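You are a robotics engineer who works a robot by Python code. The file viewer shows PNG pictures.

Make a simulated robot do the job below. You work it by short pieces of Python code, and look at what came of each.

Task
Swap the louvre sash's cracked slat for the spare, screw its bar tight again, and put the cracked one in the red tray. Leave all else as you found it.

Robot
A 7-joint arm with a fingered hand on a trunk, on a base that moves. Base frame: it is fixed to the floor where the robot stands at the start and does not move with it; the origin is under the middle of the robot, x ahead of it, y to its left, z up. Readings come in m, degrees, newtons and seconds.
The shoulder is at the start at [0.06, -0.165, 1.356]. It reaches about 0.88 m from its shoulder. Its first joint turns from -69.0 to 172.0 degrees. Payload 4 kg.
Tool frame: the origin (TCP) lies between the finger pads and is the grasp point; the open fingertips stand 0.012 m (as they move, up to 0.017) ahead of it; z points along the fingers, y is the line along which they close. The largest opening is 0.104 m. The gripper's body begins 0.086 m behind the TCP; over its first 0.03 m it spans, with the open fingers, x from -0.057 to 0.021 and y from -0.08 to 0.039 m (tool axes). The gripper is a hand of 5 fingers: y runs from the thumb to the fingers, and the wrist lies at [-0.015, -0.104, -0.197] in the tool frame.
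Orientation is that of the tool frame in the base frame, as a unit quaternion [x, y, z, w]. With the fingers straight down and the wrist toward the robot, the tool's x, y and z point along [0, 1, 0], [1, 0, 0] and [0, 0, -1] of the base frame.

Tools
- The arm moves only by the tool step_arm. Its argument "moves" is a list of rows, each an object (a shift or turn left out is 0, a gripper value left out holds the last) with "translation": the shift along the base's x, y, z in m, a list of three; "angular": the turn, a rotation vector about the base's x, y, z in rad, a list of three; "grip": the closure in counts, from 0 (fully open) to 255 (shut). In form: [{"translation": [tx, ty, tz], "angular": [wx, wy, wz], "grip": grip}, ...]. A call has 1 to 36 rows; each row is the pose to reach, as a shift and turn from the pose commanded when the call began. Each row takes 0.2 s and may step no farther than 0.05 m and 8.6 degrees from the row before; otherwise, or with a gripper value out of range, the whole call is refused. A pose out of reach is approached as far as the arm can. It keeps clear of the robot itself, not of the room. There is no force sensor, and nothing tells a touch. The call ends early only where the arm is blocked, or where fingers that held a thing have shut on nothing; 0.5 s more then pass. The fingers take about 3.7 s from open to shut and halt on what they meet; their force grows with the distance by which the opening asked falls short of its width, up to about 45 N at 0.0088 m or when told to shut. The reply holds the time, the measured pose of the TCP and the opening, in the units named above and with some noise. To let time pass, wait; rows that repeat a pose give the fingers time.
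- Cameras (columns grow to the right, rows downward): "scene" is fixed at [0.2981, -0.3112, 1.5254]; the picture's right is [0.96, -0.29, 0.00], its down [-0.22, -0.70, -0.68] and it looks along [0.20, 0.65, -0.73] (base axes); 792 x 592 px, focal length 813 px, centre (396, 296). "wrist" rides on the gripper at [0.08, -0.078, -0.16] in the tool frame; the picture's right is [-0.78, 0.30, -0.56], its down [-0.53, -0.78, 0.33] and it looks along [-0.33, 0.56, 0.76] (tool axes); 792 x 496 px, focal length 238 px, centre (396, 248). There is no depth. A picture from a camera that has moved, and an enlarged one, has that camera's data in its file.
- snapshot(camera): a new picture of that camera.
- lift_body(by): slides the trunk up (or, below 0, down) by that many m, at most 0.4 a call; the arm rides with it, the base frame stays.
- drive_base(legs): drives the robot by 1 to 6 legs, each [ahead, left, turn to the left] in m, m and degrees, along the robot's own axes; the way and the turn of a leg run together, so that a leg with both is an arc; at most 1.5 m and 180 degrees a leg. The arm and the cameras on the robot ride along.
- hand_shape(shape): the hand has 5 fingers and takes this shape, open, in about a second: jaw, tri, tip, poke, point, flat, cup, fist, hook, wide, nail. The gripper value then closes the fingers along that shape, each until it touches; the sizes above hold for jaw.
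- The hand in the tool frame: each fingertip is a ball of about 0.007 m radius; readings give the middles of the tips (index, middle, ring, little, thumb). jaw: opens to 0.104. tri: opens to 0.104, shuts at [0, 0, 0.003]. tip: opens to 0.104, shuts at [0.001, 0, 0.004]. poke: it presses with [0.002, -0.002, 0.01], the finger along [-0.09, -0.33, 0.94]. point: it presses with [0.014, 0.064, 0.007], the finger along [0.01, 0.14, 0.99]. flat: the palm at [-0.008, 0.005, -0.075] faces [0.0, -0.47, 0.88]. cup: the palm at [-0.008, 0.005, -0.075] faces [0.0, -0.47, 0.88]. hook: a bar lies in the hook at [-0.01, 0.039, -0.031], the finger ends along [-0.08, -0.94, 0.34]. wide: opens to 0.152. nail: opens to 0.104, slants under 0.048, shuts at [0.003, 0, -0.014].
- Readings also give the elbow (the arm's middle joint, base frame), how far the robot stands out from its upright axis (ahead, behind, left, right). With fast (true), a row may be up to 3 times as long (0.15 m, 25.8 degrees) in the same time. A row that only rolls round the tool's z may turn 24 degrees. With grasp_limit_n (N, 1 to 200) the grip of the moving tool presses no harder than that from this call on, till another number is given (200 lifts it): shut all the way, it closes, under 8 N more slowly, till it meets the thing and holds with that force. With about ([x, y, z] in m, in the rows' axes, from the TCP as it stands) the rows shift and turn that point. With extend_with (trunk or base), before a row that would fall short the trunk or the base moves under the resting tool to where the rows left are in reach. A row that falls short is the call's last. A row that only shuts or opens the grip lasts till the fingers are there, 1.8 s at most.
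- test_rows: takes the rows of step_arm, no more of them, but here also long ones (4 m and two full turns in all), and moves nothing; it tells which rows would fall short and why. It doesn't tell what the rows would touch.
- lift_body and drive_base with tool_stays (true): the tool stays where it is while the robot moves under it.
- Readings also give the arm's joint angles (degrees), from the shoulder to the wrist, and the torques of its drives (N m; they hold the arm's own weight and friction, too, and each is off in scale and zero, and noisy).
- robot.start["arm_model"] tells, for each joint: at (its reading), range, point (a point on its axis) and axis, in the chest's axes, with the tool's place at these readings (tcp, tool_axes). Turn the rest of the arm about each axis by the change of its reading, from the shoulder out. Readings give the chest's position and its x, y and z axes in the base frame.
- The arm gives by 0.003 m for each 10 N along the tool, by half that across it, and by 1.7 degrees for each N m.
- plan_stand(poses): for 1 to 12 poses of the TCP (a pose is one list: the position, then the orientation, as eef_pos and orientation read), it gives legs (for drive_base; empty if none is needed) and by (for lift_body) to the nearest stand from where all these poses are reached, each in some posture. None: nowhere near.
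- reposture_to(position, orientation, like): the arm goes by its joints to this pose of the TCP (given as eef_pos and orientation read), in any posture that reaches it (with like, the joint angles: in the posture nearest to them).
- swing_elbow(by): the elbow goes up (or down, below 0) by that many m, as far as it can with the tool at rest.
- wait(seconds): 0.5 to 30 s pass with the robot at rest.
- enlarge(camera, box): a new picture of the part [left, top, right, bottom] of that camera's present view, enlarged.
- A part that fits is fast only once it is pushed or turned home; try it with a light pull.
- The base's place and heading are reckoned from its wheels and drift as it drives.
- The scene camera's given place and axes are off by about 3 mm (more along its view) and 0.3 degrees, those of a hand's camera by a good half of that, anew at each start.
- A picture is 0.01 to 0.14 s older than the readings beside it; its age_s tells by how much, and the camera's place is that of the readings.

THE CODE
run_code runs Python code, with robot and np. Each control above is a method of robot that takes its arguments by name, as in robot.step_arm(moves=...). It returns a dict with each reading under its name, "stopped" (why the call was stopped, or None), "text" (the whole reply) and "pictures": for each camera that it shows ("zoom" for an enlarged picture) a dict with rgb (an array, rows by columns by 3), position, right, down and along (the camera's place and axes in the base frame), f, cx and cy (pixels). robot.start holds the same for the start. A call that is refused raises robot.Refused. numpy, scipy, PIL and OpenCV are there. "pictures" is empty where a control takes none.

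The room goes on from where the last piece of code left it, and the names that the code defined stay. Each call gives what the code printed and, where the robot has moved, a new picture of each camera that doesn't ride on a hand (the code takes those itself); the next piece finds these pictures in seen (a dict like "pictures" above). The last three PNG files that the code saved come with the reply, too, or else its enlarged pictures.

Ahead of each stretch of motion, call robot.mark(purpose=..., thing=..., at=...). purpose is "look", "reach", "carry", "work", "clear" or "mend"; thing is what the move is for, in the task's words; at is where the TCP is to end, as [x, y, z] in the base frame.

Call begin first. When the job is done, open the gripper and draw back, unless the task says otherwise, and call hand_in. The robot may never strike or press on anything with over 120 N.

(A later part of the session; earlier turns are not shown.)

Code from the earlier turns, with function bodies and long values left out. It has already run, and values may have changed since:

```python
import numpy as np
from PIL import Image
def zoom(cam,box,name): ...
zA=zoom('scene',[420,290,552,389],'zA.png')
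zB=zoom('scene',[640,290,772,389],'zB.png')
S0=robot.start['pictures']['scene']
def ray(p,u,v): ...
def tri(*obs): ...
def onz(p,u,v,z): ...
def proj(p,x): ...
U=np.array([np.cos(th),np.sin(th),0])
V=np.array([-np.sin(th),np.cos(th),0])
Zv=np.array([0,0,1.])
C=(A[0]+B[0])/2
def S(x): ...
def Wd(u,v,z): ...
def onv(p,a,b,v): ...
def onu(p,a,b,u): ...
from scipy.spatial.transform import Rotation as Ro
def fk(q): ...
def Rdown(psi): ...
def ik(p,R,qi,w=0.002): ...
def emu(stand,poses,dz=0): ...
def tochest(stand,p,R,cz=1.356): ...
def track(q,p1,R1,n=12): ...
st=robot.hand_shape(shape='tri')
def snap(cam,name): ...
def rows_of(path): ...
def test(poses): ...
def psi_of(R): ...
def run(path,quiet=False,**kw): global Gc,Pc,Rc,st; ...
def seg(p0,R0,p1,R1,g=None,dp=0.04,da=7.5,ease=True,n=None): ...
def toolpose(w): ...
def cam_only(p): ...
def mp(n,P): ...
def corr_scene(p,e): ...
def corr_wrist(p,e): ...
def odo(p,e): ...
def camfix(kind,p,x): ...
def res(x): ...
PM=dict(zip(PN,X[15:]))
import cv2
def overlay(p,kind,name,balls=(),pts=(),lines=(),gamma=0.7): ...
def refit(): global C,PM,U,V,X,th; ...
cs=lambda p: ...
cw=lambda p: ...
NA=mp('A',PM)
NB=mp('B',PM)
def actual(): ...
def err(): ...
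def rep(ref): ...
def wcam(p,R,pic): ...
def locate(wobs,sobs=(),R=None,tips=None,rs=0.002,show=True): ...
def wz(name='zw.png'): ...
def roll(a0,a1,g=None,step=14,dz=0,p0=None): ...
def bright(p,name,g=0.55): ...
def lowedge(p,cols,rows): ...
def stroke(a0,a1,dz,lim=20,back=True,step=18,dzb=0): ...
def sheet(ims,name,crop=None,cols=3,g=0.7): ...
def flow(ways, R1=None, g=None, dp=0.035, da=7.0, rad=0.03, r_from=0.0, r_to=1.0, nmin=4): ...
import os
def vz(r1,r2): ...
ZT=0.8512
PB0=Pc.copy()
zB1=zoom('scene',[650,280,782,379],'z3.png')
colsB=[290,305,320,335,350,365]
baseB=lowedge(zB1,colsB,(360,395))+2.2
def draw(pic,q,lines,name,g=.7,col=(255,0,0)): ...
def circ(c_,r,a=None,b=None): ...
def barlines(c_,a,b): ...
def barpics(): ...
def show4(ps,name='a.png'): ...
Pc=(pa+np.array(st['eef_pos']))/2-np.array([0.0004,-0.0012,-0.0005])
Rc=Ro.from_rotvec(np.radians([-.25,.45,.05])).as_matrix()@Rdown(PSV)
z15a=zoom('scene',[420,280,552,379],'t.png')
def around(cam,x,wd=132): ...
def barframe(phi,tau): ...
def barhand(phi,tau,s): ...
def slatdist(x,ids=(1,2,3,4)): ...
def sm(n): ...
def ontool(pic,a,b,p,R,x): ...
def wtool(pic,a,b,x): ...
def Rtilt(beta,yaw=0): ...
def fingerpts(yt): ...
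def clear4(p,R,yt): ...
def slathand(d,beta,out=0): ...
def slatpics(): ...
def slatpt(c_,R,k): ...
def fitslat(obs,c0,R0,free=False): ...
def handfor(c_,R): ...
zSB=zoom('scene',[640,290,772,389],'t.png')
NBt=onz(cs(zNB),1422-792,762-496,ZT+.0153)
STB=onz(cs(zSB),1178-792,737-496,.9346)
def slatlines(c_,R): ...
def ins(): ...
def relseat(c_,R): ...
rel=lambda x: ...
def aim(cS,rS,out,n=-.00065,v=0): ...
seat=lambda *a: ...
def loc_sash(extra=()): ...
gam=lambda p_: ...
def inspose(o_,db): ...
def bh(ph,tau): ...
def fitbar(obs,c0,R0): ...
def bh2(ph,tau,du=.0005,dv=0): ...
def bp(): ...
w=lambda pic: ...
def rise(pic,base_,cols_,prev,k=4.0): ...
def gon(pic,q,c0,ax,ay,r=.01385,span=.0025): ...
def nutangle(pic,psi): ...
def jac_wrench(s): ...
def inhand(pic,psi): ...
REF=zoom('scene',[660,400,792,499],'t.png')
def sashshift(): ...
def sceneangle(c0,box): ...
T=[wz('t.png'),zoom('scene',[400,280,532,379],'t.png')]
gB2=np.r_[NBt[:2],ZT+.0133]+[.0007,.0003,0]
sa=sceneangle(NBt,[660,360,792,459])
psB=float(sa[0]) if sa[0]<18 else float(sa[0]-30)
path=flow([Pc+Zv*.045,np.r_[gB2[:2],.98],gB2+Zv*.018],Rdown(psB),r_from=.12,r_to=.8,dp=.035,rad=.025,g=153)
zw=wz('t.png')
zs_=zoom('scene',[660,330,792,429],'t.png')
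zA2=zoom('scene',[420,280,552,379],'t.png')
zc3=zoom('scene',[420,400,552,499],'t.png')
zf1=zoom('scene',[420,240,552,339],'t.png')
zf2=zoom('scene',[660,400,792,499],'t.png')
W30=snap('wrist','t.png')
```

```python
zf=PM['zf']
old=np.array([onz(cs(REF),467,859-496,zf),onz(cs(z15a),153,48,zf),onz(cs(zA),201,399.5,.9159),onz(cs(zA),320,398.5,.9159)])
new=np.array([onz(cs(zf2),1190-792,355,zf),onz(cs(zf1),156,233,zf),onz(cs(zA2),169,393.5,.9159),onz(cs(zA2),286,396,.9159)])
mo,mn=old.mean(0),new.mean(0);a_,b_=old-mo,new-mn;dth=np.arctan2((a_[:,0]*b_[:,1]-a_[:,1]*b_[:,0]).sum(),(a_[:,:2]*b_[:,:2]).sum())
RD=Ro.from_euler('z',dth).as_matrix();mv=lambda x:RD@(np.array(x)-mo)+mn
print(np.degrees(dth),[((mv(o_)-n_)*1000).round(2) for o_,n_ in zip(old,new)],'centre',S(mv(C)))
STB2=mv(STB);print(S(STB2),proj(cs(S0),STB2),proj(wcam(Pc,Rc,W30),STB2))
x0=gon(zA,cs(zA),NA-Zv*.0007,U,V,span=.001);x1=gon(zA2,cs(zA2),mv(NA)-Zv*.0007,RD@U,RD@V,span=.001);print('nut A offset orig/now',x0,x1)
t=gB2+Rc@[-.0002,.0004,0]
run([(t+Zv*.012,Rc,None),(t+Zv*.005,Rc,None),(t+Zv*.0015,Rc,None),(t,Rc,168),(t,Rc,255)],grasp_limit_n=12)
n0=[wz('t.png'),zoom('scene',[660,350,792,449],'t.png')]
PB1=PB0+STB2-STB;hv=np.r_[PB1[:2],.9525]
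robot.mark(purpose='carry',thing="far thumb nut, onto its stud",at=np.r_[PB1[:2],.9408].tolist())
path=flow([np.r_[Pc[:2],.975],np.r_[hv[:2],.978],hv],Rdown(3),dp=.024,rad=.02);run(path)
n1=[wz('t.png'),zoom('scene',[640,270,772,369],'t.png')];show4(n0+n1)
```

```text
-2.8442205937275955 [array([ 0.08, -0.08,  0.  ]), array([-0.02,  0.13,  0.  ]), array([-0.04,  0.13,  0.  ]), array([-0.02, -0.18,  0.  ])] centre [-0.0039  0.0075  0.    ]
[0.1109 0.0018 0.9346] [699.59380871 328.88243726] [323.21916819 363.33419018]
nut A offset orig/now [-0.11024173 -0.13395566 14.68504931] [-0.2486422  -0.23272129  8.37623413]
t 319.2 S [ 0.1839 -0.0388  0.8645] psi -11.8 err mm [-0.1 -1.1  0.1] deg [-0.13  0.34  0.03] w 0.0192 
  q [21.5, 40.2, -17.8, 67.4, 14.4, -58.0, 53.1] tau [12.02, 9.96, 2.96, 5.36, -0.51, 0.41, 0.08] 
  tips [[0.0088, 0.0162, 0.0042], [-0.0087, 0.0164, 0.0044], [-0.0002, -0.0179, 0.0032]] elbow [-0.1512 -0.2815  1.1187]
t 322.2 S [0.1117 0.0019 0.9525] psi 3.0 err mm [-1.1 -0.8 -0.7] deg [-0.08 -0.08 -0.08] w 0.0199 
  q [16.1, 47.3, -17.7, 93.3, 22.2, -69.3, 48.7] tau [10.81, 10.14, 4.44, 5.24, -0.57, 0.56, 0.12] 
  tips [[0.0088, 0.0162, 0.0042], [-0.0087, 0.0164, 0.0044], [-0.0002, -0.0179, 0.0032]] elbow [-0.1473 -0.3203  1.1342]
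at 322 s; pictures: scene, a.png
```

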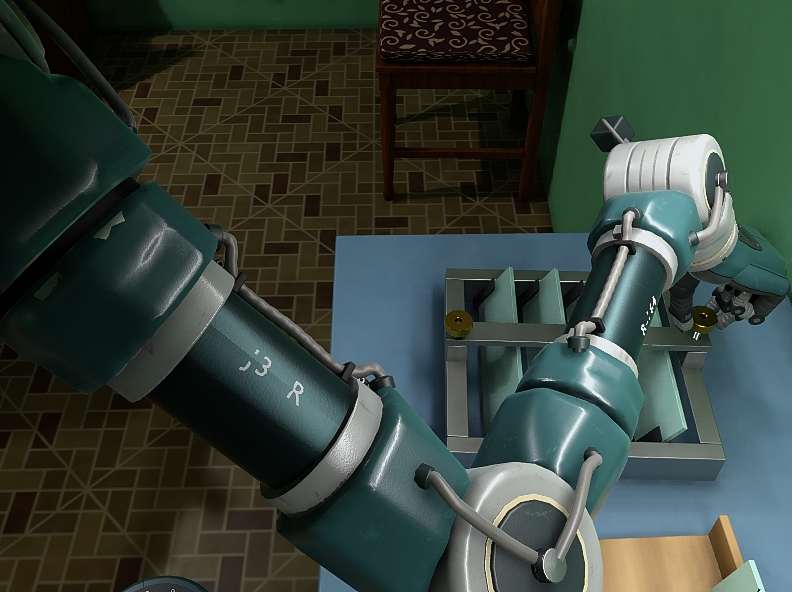

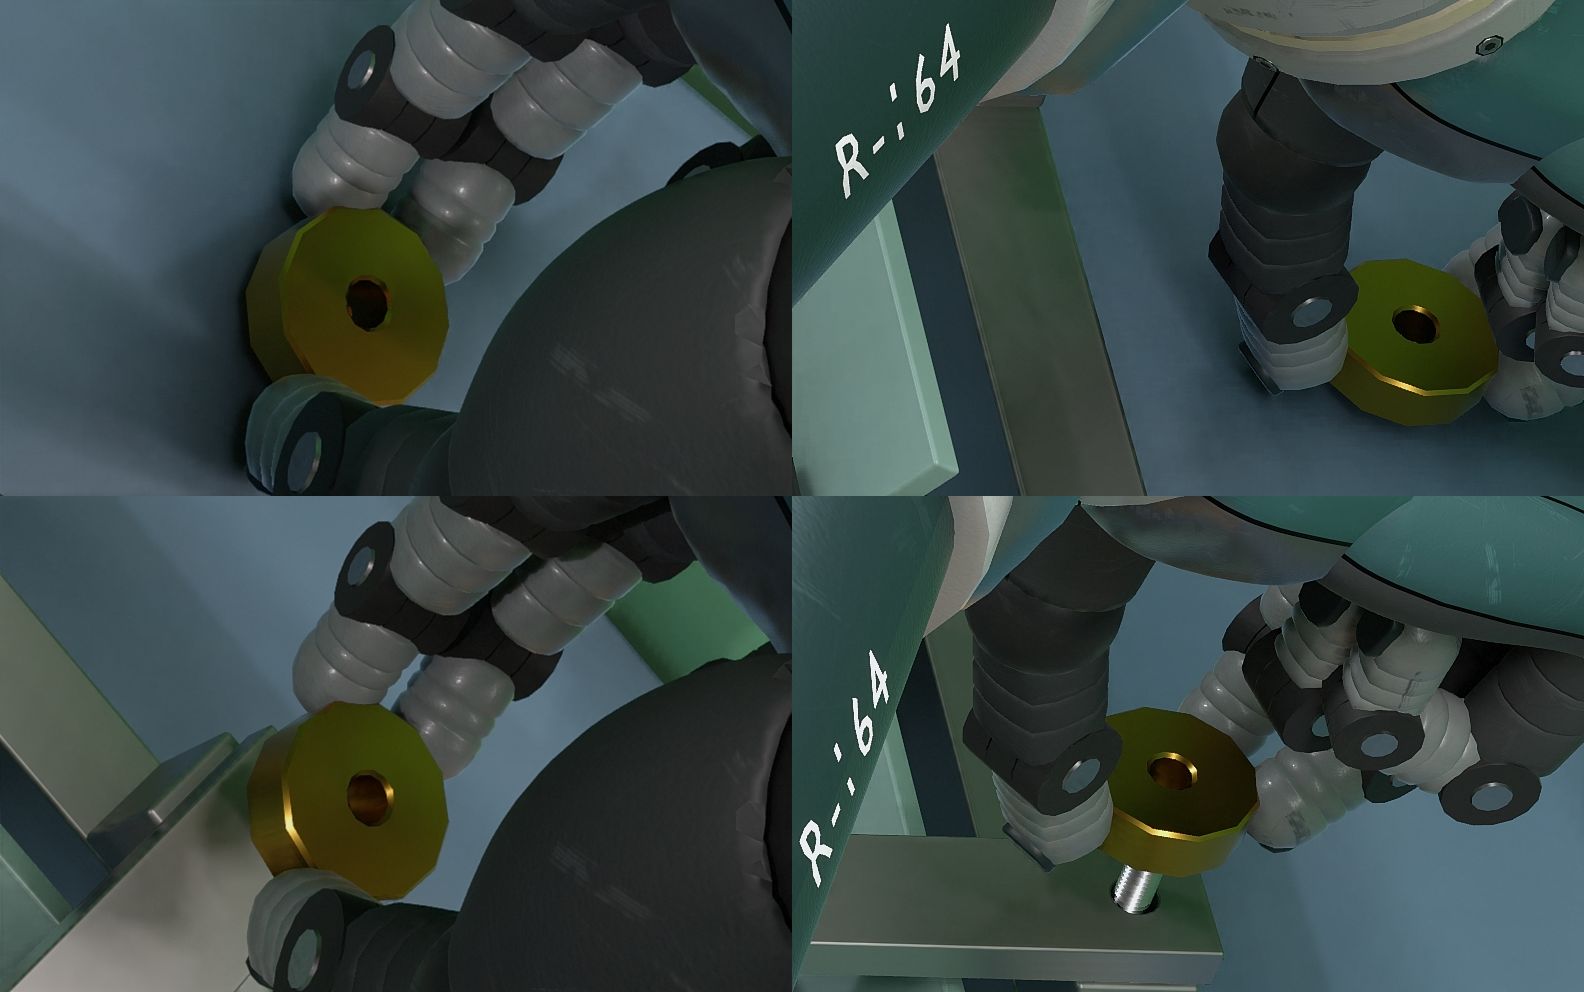

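```python
PFL=onz(cs(zSB),1068-792,749-496,.9159);print(S(PFL));PFR=Wd(.1249,S(PFL)[1],.9159)
p_,r_=locate([(n1[0],146,317,mv(PFL)),(n1[0],230,234,mv(PFR))],[(n1[1],1288-792,807-496,1)])
a=tri((wcam(p_,r_,n1[0]),371,301),(cs(n1[1]),381,274));print(S(a[0]),a[1],S(STB2),r_.T@(a[0]-p_))
a2_=tri((wcam(Pc,Rc,n1[0]),371,301),(cs(n1[1]),381,274));print(S(a2_[0]),a2_[1])
print(S(onz(cs(n1[1]),381,274,.954)),S(mv(NB)),S(mv(onz(cs(zB),397,222,PM['zn']))))
```

```text
[0.1056 0.0135 0.9159]
loc act-cmd mm [-2.3  0.1 -0.4] rot [-0.    0.04  0.01] sd [0.3 0.2 0.6] res [ 1.  -1.1 -1.4  1.7 -1.2  1. ]
[0.1094 0.0017 0.9537] [0.0, 0.0] [0.1109 0.0018 0.9346] [ 0.00027492  0.00008682 -0.00161024]
[0.1106 0.0022 0.9537] [0.0011, 0.0011]
[0.1091 0.0014 0.954 ] [0.1114 0.0018 0.9392] [0.1114 0.0018 0.9392]
at 322 s; pictures: none, as the robot has not moved
```

```python
b=Pc+U*.0015
run([(np.r_[b[:2],z_],Rc,None) for z_ in (.9515,.9503,.9498)])
pic=zoom('scene',[640,270,772,369],'t.png');w_=wz('t.png');AXB=Wd(.1112,.0018,0)
x=gon(pic,cs(pic),AXB+Zv*(.951-.0007),U,V,span=.002);print(x,proj(cs(pic),AXB+Zv*.951))
sheet([w_['rgb'],pic['rgb'][:496]],'a.png',cols=2);os.remove('t.png')
```

```text
t 323.3 S [0.1132 0.0019 0.9498] psi 3.0 err mm [-1.2 -0.7 -0.2] deg [-0.08 -0.08 -0.08] w 0.0192 
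  q [16.3, 47.1, -17.8, 92.7, 22.1, -68.8, 48.5] tau [10.96, 9.69, 4.22, 4.95, -0.58, 0.59, 0.1] 
  tips [[0.0088, 0.0162, 0.0042], [-0.0096, 0.0158, 0.004], [0.001, -0.0182, 0.0032]] elbow [-0.147  -0.3211  1.1343]
[-0.54794777  0.46127018 16.58505805] [387.77332195 284.41358207]
at 323 s; pictures: scene, a.png
```

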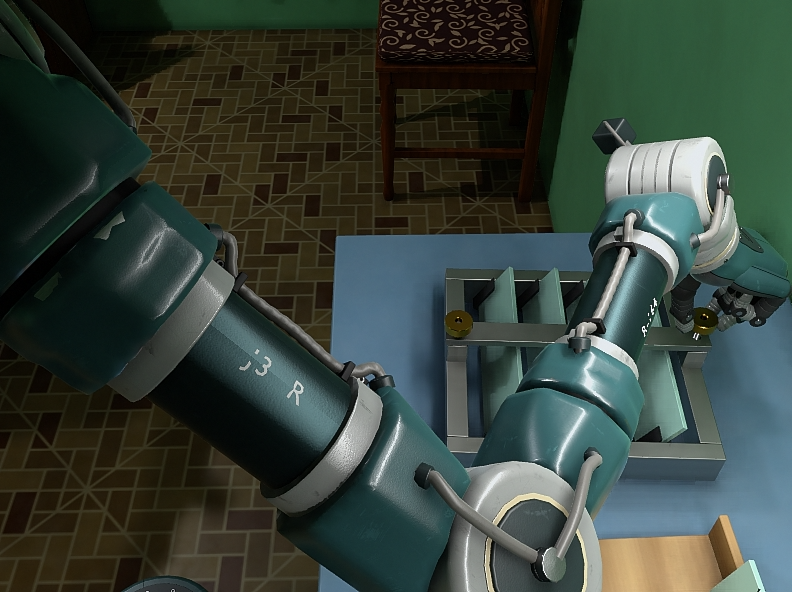

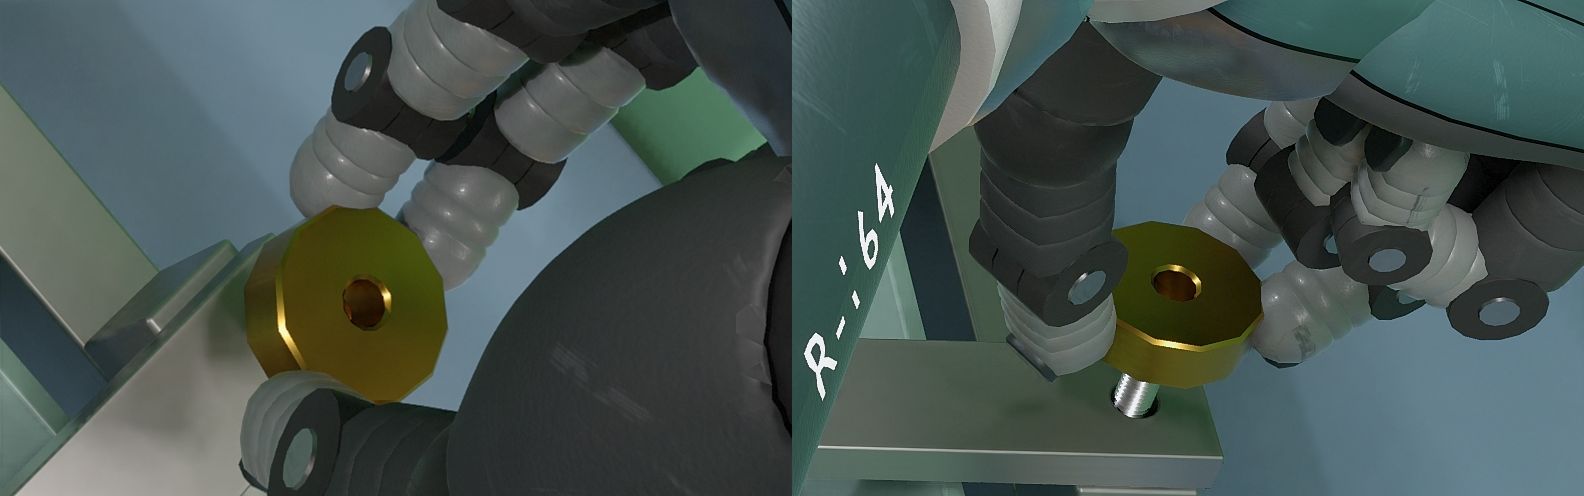

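```python
b=Pc+U*.0004-V*.0004
run([(np.r_[b[:2],z_],Rc,None) for z_ in (.949,.9475,.946,.945)])
pic=zoom('scene',[640,270,772,369],'t.png');w_=wz('t.png')
x=gon(pic,cs(pic),AXB+Zv*(.9462-.0007),U,V,span=.002);print(x,proj(cs(pic),AXB+Zv*.9462))
sheet([w_['rgb'],pic['rgb'][:496]],'a.png',cols=2);os.remove('t.png')
```

```text
t 324.6 S [0.1136 0.0015 0.945 ] psi 3.0 err mm [ 0.  -2.2 -0.4] deg [-0.08 -0.08 -0.08] w 0.0184 
  q [16.1, 46.8, -17.9, 92.0, 21.9, -68.0, 48.4] tau [11.46, 9.72, 4.23, 4.64, -0.59, 0.63, 0.05] 
  tips [[0.0088, 0.0162, 0.0042], [-0.0096, 0.0158, 0.004], [0.001, -0.0182, 0.0032]] elbow [-0.147  -0.3201  1.1339]
[ 0.30364702 -0.6846481  16.54357643] [379.41829491 304.43312884]
at 325 s; pictures: scene, a.png
```

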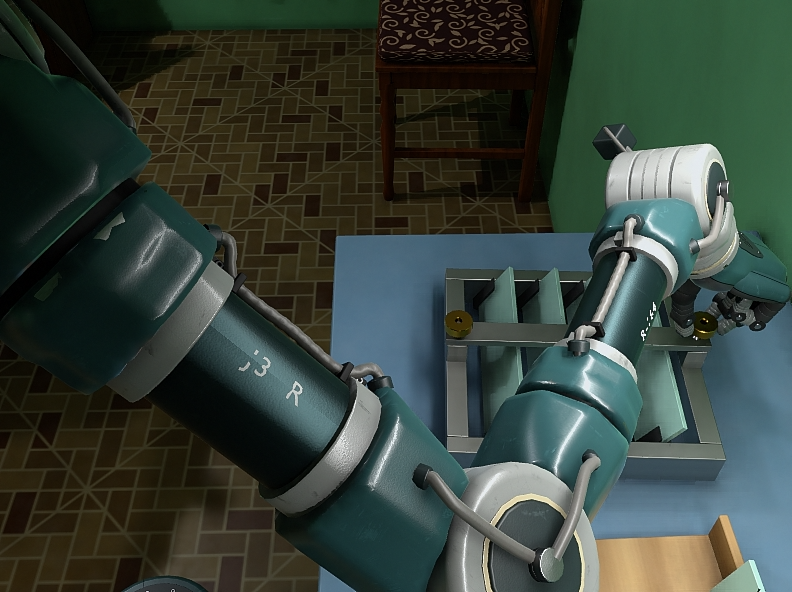

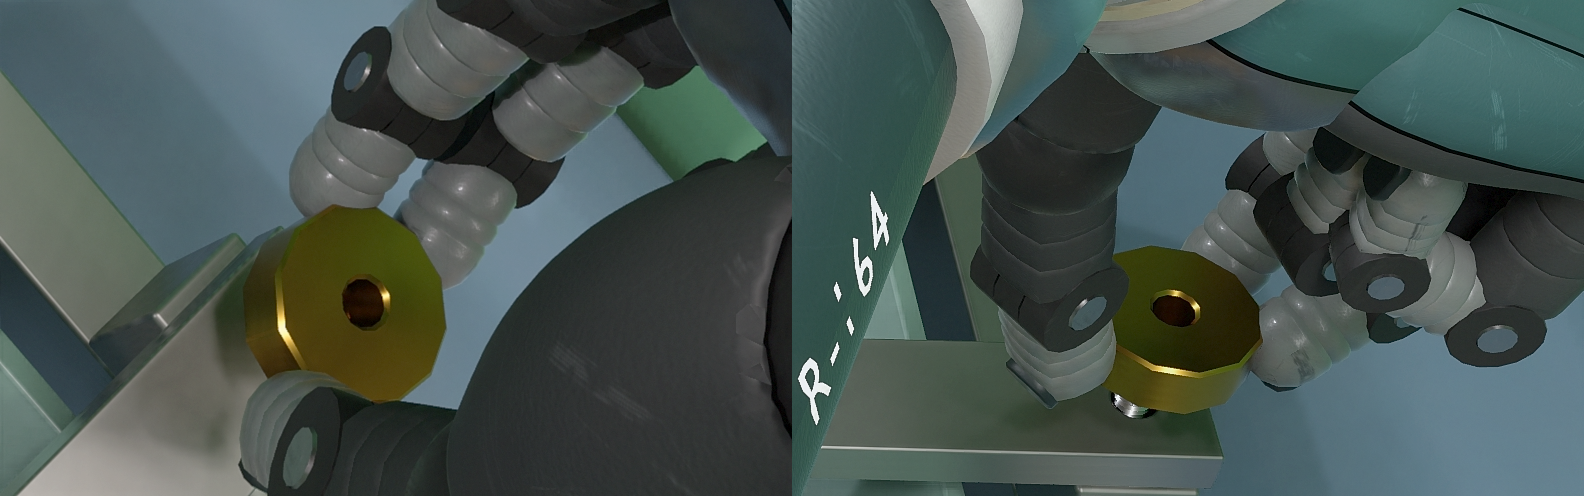

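```python
PBx=PB1+U*.0003;PBx[2]=.9418
robot.mark(purpose='work',thing="screw the far thumb nut tight",at=np.r_[PBx[:2],.937].tolist())
print(test([(PBx,Rdown(a)) for a in (30,80,115,60,0,-60,-95)]))
run([(np.r_[(2*Pc+PBx)[:2]/3,.9437],Rdown(7),None),(np.r_[(Pc+2*PBx)[:2]/3,.9425],Rdown(14),None),(PBx,Rdown(22),None)]+roll(22,115,step=16,p0=PBx))
m0=wz('t.png')
run(roll(115,-95,step=15,dz=-.001));m1=wz('t.png')
run([(Pc,Rc,160)],quiet=True);m2=wz('t.png');s1=zoom('scene',[650,280,782,379],'t.png')
pt=NB+Wd(0,-.013,-.0102)-C;sh=proj(cs(zB1),mv(pt))-proj(cs(zB1),pt);print(sh)
colsB2=[int(round(c_+sh[0])) for c_ in colsB];baseB2=baseB+sh[1]
print(rise(s1,baseB2,colsB2,3.3,4.1));show4([m0,m1,m2,s1])
```

```text
every row is in reach
t 327.5 S [0.112  0.0019 0.9418] psi 115.0 err mm [-1.9 -3.7 -1.3] deg [ 0.26  0.41 -0.04] w 0.0192 
  q [46.6, 44.0, -33.0, 41.2, 90.5, -88.0, -100.6] tau [19.35, 7.25, 3.76, 5.25, 1.22, 1.62, -0.3] 
  tips [[0.0087, 0.0132, 0.0029], [-0.0085, 0.0176, 0.0043], [0.0037, -0.0163, 0.0026]] elbow [-0.088  -0.2258  1.197 ]
t 331.2 S [0.112  0.0019 0.9408] psi -95.0 err mm [ 3.9 -0.8 -1.4] deg [0.35 0.1  0.19] w 0.0201 
  q [41.7, 20.0, -11.5, 55.5, -9.8, -115.1, 117.1] tau [14.96, 2.22, -0.17, 5.26, 0.07, -2.37, -0.17] 
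  tips [[0.0089, 0.0155, 0.0032], [-0.0078, 0.0166, 0.0036], [0.0019, -0.0178, 0.0029]] elbow [-0.1508 -0.1275  1.1271]
[-32.45989643  -8.48851137]
(3.4052411292495535, array([4.2 , 3.64, 3.3 , 3.51, 2.93, 2.49]))
at 333 s; pictures: scene, a.png
```

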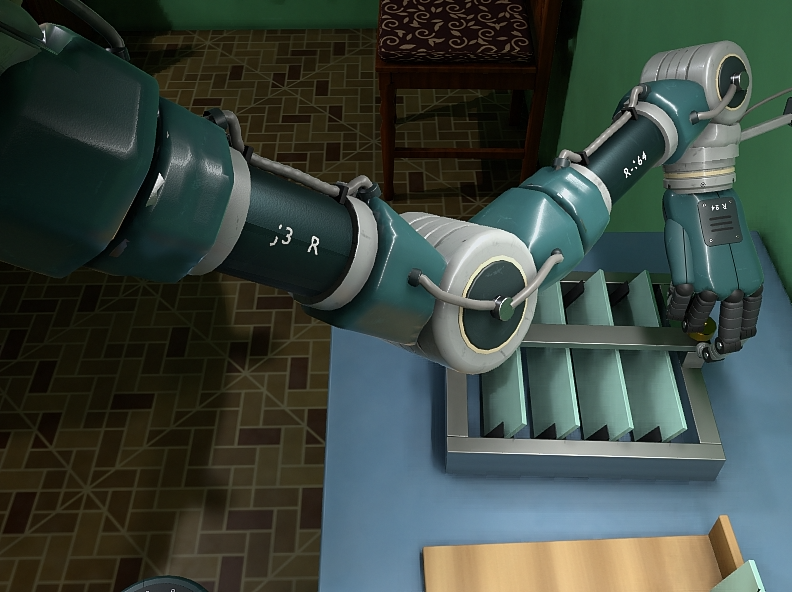

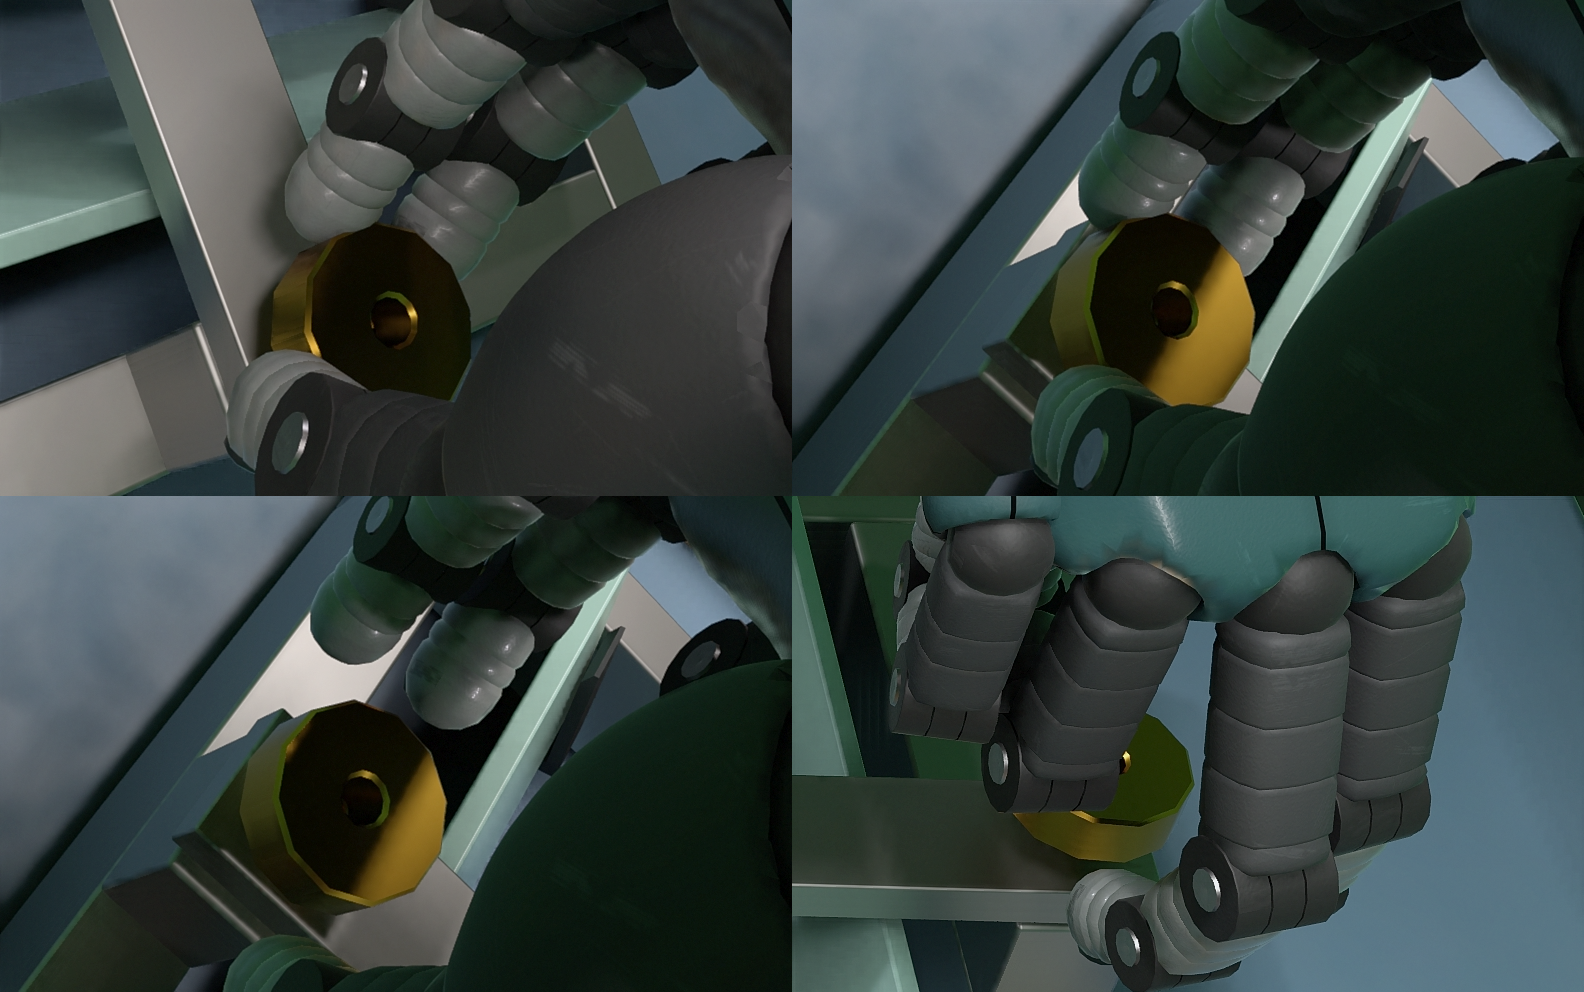

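```python
REF=zf2;print(sashshift())
prev=3.4;WS=[];SS=[];a_end=-95
for i in range(5):
    a_st=115 if i==0 else 120
    zt_=PB0[2]+prev/1000+.0001
    pth=roll(a_end,a_st,step=20,dz=zt_-Pc[2])
    run(pth,quiet=True);a_end=-90
    run([(Pc,Rc,255)]+roll(a_st,a_end,step=18,dz=-.0007),grasp_limit_n=13,quiet=True)
    WS.append(wz('t.png'));info=(st['joint angles'][5],st['joint torques'],[st['fingertips'][k] for k in(0,1,4)])
    run([(Pc,Rc,160)],quiet=True)
    SS.append(zoom('scene',[650,280,782,379],'t.png'));cur,e=rise(SS[-1],baseB2,colsB2,prev-.3,4.1);ss=sashshift();print(i,st['t'],round(cur,2),e,ss,info,np.round(inhand(wz('t.png'),a_end),1))
    d=prev-cur;prev=cur
    if d<.2 or cur<.72 or np.abs(ss).max()>3:break
os.remove('t.png');sheet(WS,'a.png',(200,180,480,430),cols=5);sheet(SS,'b.png',(200,270,420,410),cols=5)
```

```text
[-0.7  0.9]
0 343.8 2.76 [3.39 3.1  2.81 2.71 2.47 2.17] [-0.8  0.8] (-113.7, [15.18, 4.15, 0.29, 5.29, -0.68, -1.58, -0.03], [[0.0102, 0.0151, 0.0047], [-0.0084, 0.0171, 0.0028], [0.0025, -0.0186, 0.0035]]) [13.6 13.6]
1 354.0 2.12 [2.71 2.44 2.08 2.17 1.88 1.54] [-0.7  0.9] (-113.3, [14.59, 4.18, 0.08, 4.96, -0.83, -2.34, -0.12], [[0.0095, 0.015, 0.0031], [-0.0084, 0.0174, 0.0042], [0.0027, -0.0186, 0.003]]) [12.6 12.6]
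2 364.3 1.51 [1.98 1.76 1.51 1.51 1.37 1.08] [-0.7  1. ] (-113.3, [14.39, 2.82, -0.25, 5.14, -0.3, -1.97, -0.11], [[0.0088, 0.0149, 0.004], [-0.0097, 0.016, 0.0032], [0.0006, -0.0201, 0.0031]]) [14.7 14.7]
3 374.5 0.89 [1.27 1.1  0.83 0.95 0.71 0.49] [-0.8  1. ] (-113.2, [14.2, 2.67, -0.29, 5.48, -0.3, -1.71, -0.12], [[0.009, 0.0145, 0.0042], [-0.0086, 0.0149, 0.0029], [0.0012, -0.0195, 0.0031]]) [14.7 14.7]
4 384.7 0.26 [ 0.66  0.37  0.05  0.44  0.15 -0.17] [-0.8  1.1] (-113.1, [14.98, 3.58, -0.11, 5.32, -0.47, -1.73, -0.07], [[0.0088, 0.0149, 0.004], [-0.0094, 0.0151, 0.0029], [0.0019, -0.0186, 0.0028]]) [13.3 13.3]
at 385 s; pictures: scene, a.png, b.png
```

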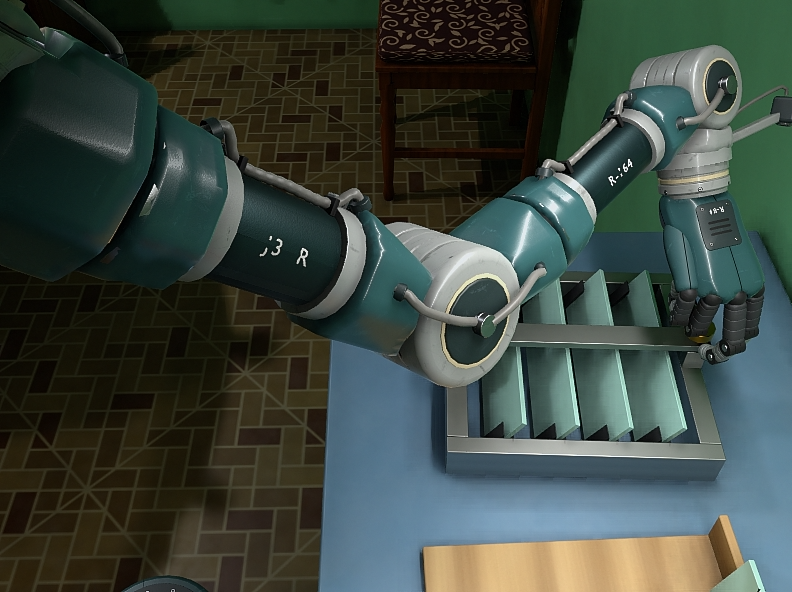

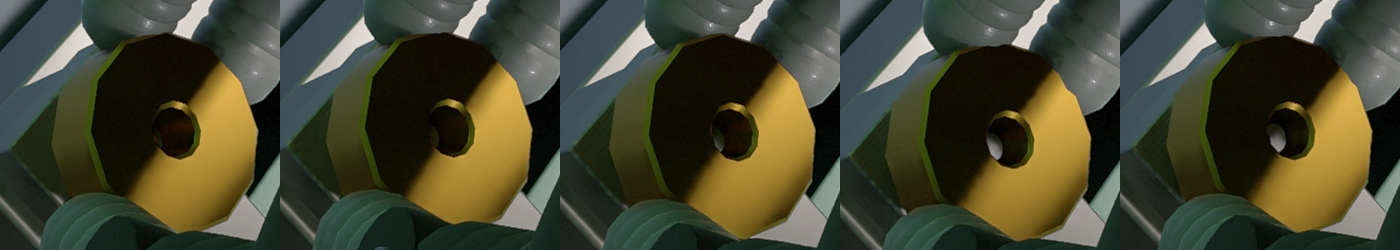

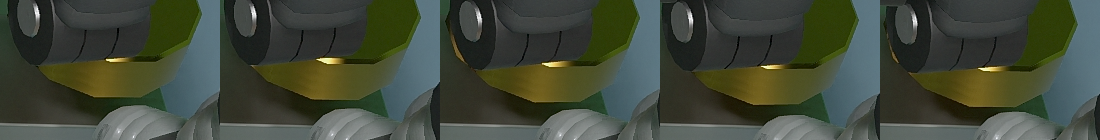

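```python
run(roll(-90,103.5,step=20,dz=PB0[2]+.0004-Pc[2]),quiet=True)
run([(Pc,Rc,255)]+roll(103.5,-71.5,step=16,dz=-.0005),grasp_limit_n=15)
T=[wz('t.png')];print('end',inhand(T[-1],-71.5),sashshift())
run([(Pc,Rc,160)],quiet=True);T.append(wz('t.png'));lag,hd=inhand(T[-1],-71.5);print('open',lag,hd)
ps=float(hd)
run(roll(-71.5,ps,step=16));T.append(wz('t.png'));print('open',inhand(T[-1],ps))
NB1=mv(NB);sa=sceneangle(NB1,[640,280,772,379]);print(sa[:2])
x0=gon(zB,cs(zB),NB-Zv*.0007,np.array([1.,0,0]),np.array([0,1.,0]),span=.001);print('orig',x0)
show4(T+[sa[2]])
```

```text
t 391.9 S [0.112  0.0019 0.9371] psi -71.5 err mm [ 0.5 -1.2 -0.5] deg [ 0.11  0.02 -0.08] w 0.0198 
  q [33.7, 25.7, -17.6, 69.6, -5.4, -108.4, 102.3] tau [14.25, 6.81, 1.81, 4.81, -1.11, -0.93, 0.03] 
  tips [[0.0098, 0.0159, 0.0038], [-0.0091, 0.0161, 0.0034], [0.0019, -0.019, 0.0025]] elbow [-0.1568 -0.1771  1.1109]
end (np.float64(-3.389857857019308), np.float64(15.110142142980688)) [-0.8  1.2]
open -2.123290174323941 16.37670982567606
t 395.4 S [0.112  0.0019 0.9371] psi 16.4 err mm [-0.4 -1.8 -0.8] deg [ 0.11 -0.23  0.04] w 0.0392 
  q [15.6, 52.3, -21.6, 90.5, 32.3, -57.0, 36.9] tau [9.92, 10.88, 4.76, 4.32, -0.33, 0.75, 0.07] 
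  tips [[0.0091, 0.0261, 0.0043], [-0.0075, 0.027, 0.0045], [0.0004, -0.0287, 0.0025]] elbow [-0.1395 -0.3434  1.1571]
open (np.float64(0.8999506293013582), np.float64(17.276660454977417))
(np.float64(17.1), array([-0.37, -0.33]))
orig [-0.18947736 -0.0575039  -0.06835805]
at 395 s; pictures: scene, a.png
```

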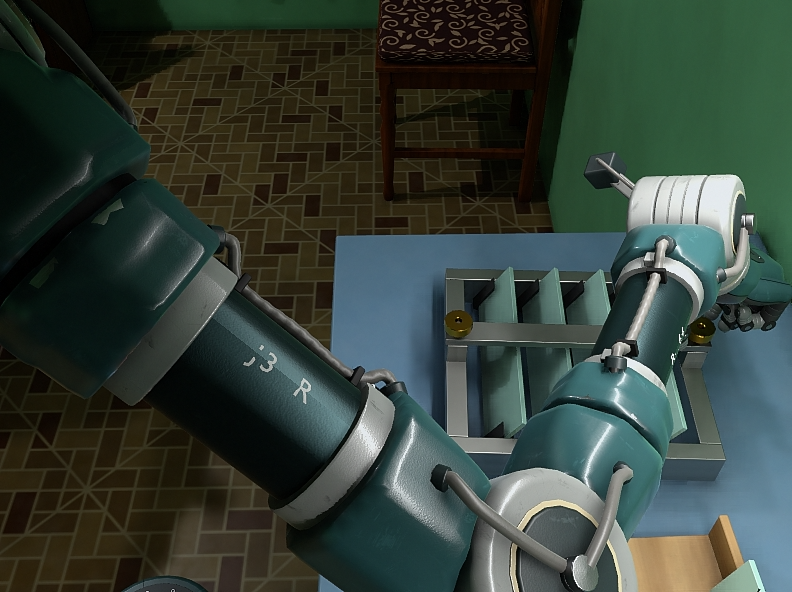

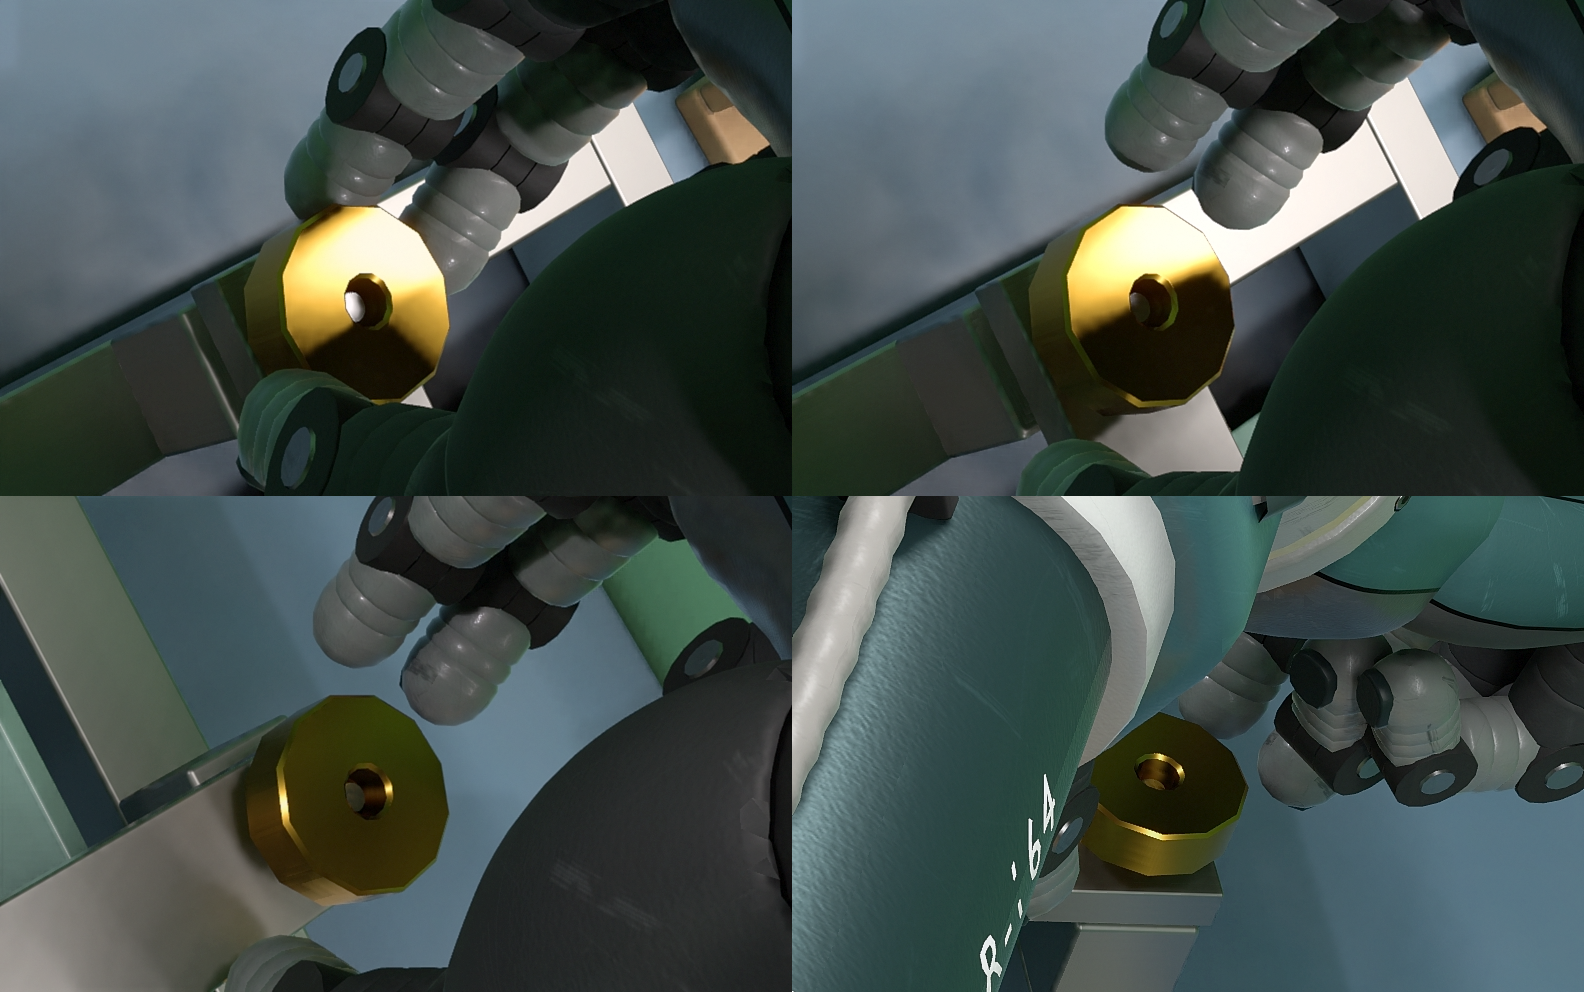

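```python
t=Pc+Rc@[.0006,.0008,0]
run([(t,Rc,168),(t,Rc,255)],grasp_limit_n=32);T=[wz('t.png')];l0,h0=inhand(T[-1],ps);print('gripped',l0,h0)
for d_ in (18,10,8,8):
    run(roll(ps,ps-d_,step=9));ps-=d_;T.append(wz('t.png'));lag,hd=inhand(T[-1],ps);ss=sashshift();print('lag %.1f heading %.1f'%(lag-l0,hd),ss,sceneangle(NB1,[640,280,772,379])[:2])
    ft=st['fingertips']
    if lag-l0>3.5 or np.abs(ss).max()>3 or abs(ft[4][0])>.003 or ft[0][0]>.013 or ft[1][0]<-.012:break
sheet(T,'a.png',(200,150,520,496),cols=len(T));os.remove('t.png')
```

```text
t 397.2 S [0.1123 0.0028 0.9371] psi 16.4 err mm [-0.7 -1.7 -2.3] deg [ 0.21 -0.3  -0.12] w 0.0191 
  q [15.7, 52.1, -21.6, 90.3, 32.1, -57.0, 37.0] tau [10.25, 11.02, 4.58, 4.02, -0.4, 0.6, 0.08] 
  tips [[0.0083, 0.0164, 0.0046], [-0.0102, 0.0155, 0.0039], [-0.0004, -0.0174, 0.0027]] elbow [-0.1399 -0.3405  1.1553]
gripped -0.20082713290293697 16.175882692773122
t 398.6 S [0.1123 0.0028 0.9371] psi -1.6 err mm [ 0.3 -1.6 -0.4] deg [-0.24 -0.08 -0.16] w 0.0178 
  q [17.7, 47.0, -21.5, 91.2, 19.5, -69.5, 55.1] tau [10.84, 9.98, 3.94, 5.06, -0.46, 0.37, 0.06] 
  tips [[0.0087, 0.0149, 0.0038], [-0.0083, 0.0155, 0.0045], [-0.001, -0.0177, 0.0019]] elbow [-0.1447 -0.3153  1.1359]
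lag 2.7 heading 0.9 [-0.9  1.2] (np.float64(1.3), array([-0.45, -0.32]))
t 399.6 S [0.1123 0.0028 0.9371] psi -11.6 err mm [ 0.4 -1.8 -0.4] deg [0.   0.   0.18] w 0.017 
  q [18.9, 43.8, -20.9, 90.5, 14.2, -76.0, 62.8] tau [11.12, 9.68, 4.3, 3.98, -1.0, -0.11, 0.08] 
  tips [[0.0087, 0.0149, 0.0038], [-0.0092, 0.0165, 0.0042], [-0.0013, -0.0176, 0.0029]] elbow [-0.1486 -0.3016  1.1283]
lag 2.5 heading 20.6 [-0.8  1.1] (np.float64(20.6), array([-0.56, -0.29]))
t 400.6 S [0.1123 0.0028 0.9371] psi -19.6 err mm [ 0.3 -2.1 -0.3] deg [ 0.09  0.07 -0.01] w 0.0163 
  q [20.3, 41.1, -20.6, 89.4, 10.2, -81.6, 68.8] tau [11.19, 9.17, 3.79, 4.78, -0.93, -0.06, 0.04] 
  tips [[0.0093, 0.0148, 0.003], [-0.0092, 0.0165, 0.0042], [0.0005, -0.0183, 0.0032]] elbow [-0.1544 -0.2849  1.119 ]
lag -0.6 heading 9.6 [-0.8  1.2] (np.float64(8.8), array([-0.57, -0.33]))
t 401.5 S [0.1123 0.0028 0.9371] psi -27.6 err mm [ 0.2 -2.1 -0.1] deg [-0.1  -0.06  0.04] w 0.0161 
  q [21.9, 38.3, -20.4, 87.8, 6.5, -86.7, 74.1] tau [12.12, 7.35, 2.74, 5.13, -0.58, -0.04, 0.11] 
  tips [[0.0084, 0.0158, 0.004], [-0.0076, 0.0157, 0.0042], [-0.0007, -0.0178, 0.0032]] elbow [-0.1546 -0.2695  1.1138]
lag 1.2 heading 3.4 [-0.8  1.2] (np.float64(2.9), array([-0.61, -0.39]))
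at 402 s; pictures: scene, a.png
```

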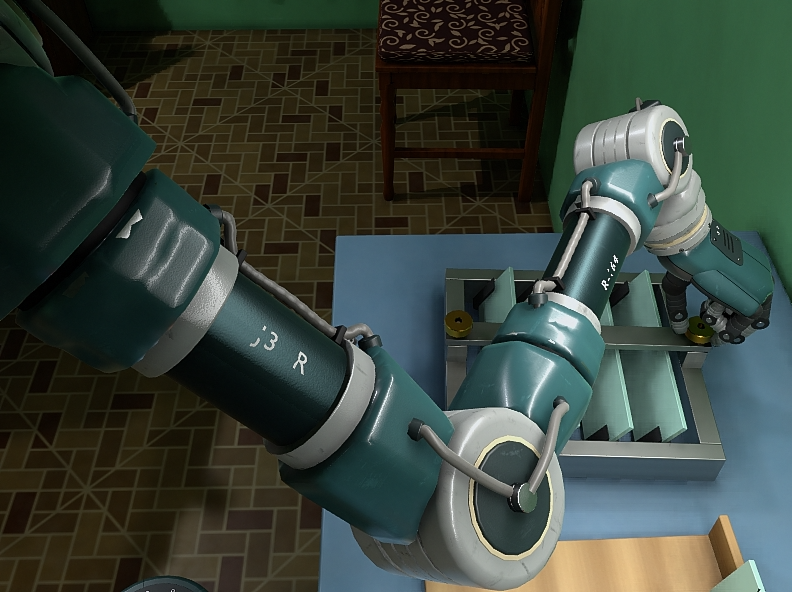

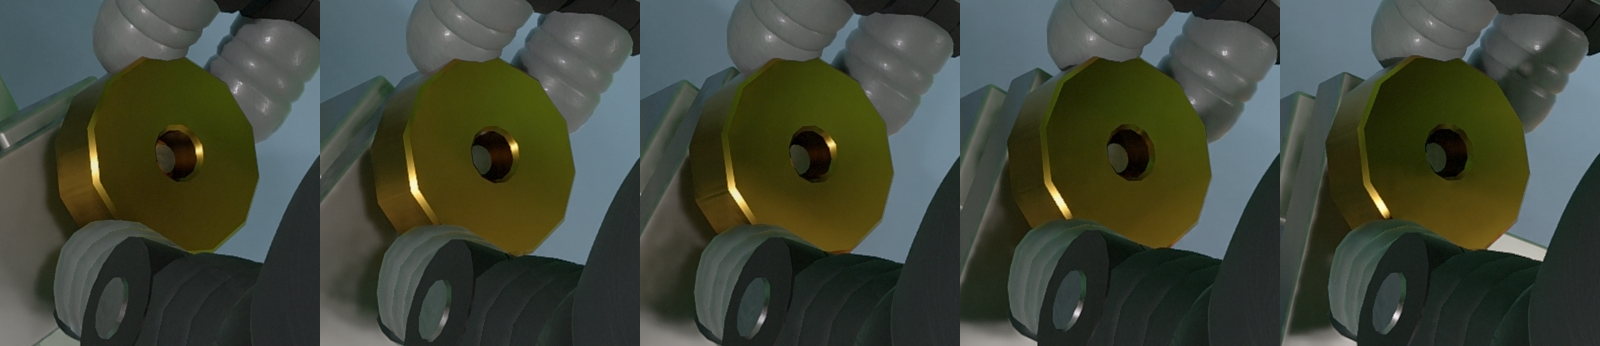

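```python
T=T[-1:]
for d_ in (8,8,8,8,8,8):
    run(roll(ps,ps-d_,step=9));ps-=d_;T.append(wz('t.png'));lag,hd=inhand(T[-1],ps);ss=sashshift();print('lag %.1f heading %.1f'%(lag-l0,hd),ss,sceneangle(NB1,[640,280,772,379])[:2])
    ft=st['fingertips']
    if lag-l0>4 or np.abs(ss).max()>3 or abs(ft[4][0])>.003 or ft[0][0]>.013 or ft[1][0]<-.012:break
sheet(T,'a.png',(200,150,520,496),cols=4);os.remove('t.png')
```

```text
t 402.6 S [0.1123 0.0028 0.9371] psi -35.6 err mm [ 0.3 -1.4 -0.4] deg [-0.15 -0.21  0.14] w 0.0164 
  q [23.8, 35.6, -20.2, 85.5, 3.1, -91.6, 79.3] tau [11.9, 7.52, 2.65, 5.62, -0.57, -0.23, 0.03] 
  tips [[0.0086, 0.0161, 0.0033], [-0.0084, 0.0162, 0.0034], [0.0002, -0.0167, 0.0022]] elbow [-0.1569 -0.2529  1.106 ]
lag 2.4 heading 26.6 [-0.9  1.2] (np.float64(23.6), array([-0.56, -0.42]))
t 403.8 S [0.1123 0.0028 0.9371] psi -43.6 err mm [-0.5 -3.1 -1.2] deg [-0.26  0.02  0.4 ] w 0.0165 
  q [25.8, 33.0, -19.7, 82.5, 0.3, -96.0, 83.9] tau [13.82, 6.94, 2.36, 5.28, -0.64, 0.35, 0.09] 
  tips [[0.0086, 0.0161, 0.0033], [-0.0097, 0.015, 0.0033], [0.0023, -0.0186, 0.0035]] elbow [-0.1606 -0.2344  1.1043]
lag -4.2 heading 11.9 [-0.9  1.2] (np.float64(14.4), array([0.46, 0.24]))
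t 404.9 S [0.1123 0.0028 0.9371] psi -51.6 err mm [ 1.1 -1.3 -1.1] deg [-0.29  0.14  0.05] w 0.0171 
  q [28.2, 30.2, -19.1, 78.9, -2.4, -100.3, 88.9] tau [13.22, 6.26, 2.09, 5.98, -0.69, -0.05, 0.1] 
  tips [[0.0086, 0.0161, 0.0033], [-0.0128, 0.0143, 0.0043], [0.0005, -0.0166, 0.0018]] elbow [-0.1589 -0.2131  1.1054]
lag 0.9 heading 9.1 [-0.8  1.2] (np.float64(11.7), array([0.43, 0.23]))
at 405 s; pictures: scene, a.png
```

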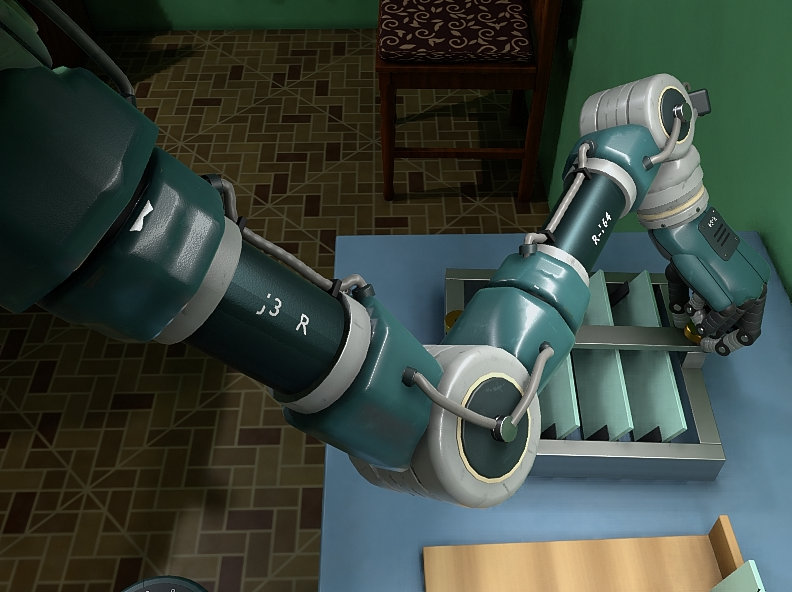

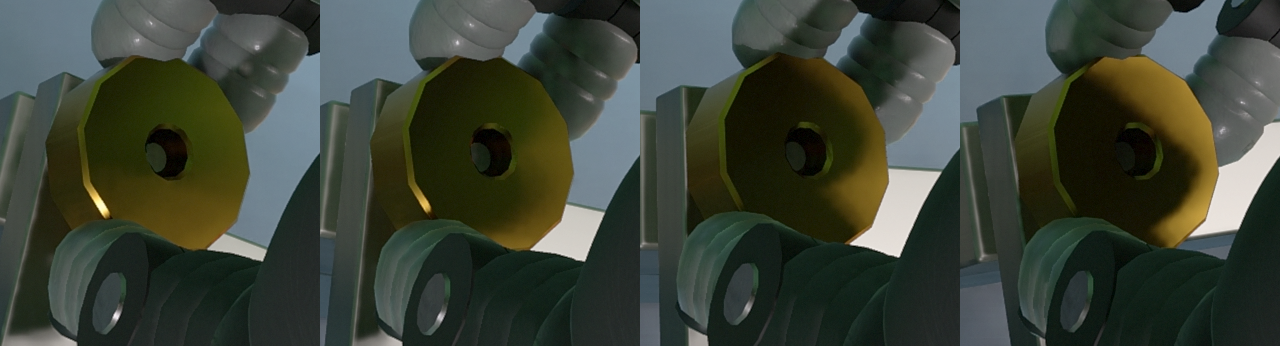

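```python
tq=np.array(st['joint torques']);Jm=jac_wrench(st);Wt=1/np.array([.5,.45,.28,.35,.12,.1,.04])
run([(Pc,Rc,160)],quiet=True)
dt=tq-np.array(st['joint torques']);A_=Jm*Wt[:,None]
print('wrench',np.linalg.lstsq(A_,dt*Wt,rcond=None)[0].round(2),'sd',np.sqrt(np.diag(np.linalg.inv(A_.T@A_))).round(2))
lag,hd=inhand(wz('t.png'),ps);print(lag,hd)
run(roll(ps,float(hd),step=16));ps=float(hd);T=[wz('t.png')];print(inhand(T[-1],ps))
def avg(cam,box,n=4):
    L=[robot.enlarge(camera=cam,box=box)['pictures']['zoom'] for i in range(n)];p=dict(L[0]);p['rgb']=np.mean([l['rgb'] for l in L],0).astype('uint8');return p
zB3=avg('scene',[640,290,772,389]);print(gon(zB3,cs(zB3),NB1-Zv*.0007,np.array([1.,0,0]),np.array([0,1.,0]),span=.001))
big=lambda p,box,k=3:cv2.resize(((p['rgb'][box[1]:box[3],box[0]:box[2]]/255.)**.6*255).astype('uint8'),None,fx=k,fy=k,interpolation=cv2.INTER_CUBIC)
Image.fromarray(np.hstack([big(zB,(270,140,530,420)),big(zB3,(238,132,498,412))])).save('a.png');os.remove('t.png')
```

```text
wrench [-3.91  1.02  1.04  0.05 -0.68  0.32] sd [2.34 0.74 0.87 0.19 0.45 0.25]
0.3178745601721289 8.694584385848197
t 408.0 S [0.1123 0.0028 0.9371] psi 8.7 err mm [-0.1 -1.  -1.5] deg [-0.32 -0.02  0.07] w 0.0393 
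  q [16.5, 50.0, -21.5, 91.0, 26.3, -62.6, 45.1] tau [10.4, 10.36, 4.44, 4.57, -0.42, 0.68, 0.06] 
  tips [[0.0087, 0.0276, 0.0044], [-0.0097, 0.0262, 0.0045], [0.0003, -0.027, 0.0028]] elbow [-0.1413 -0.3306  1.1456]
(np.float64(0.534731691713004), np.float64(9.2293160775612))
[-0.50563692 -0.38075827  8.92573817]
at 408 s; pictures: scene, a.png
```

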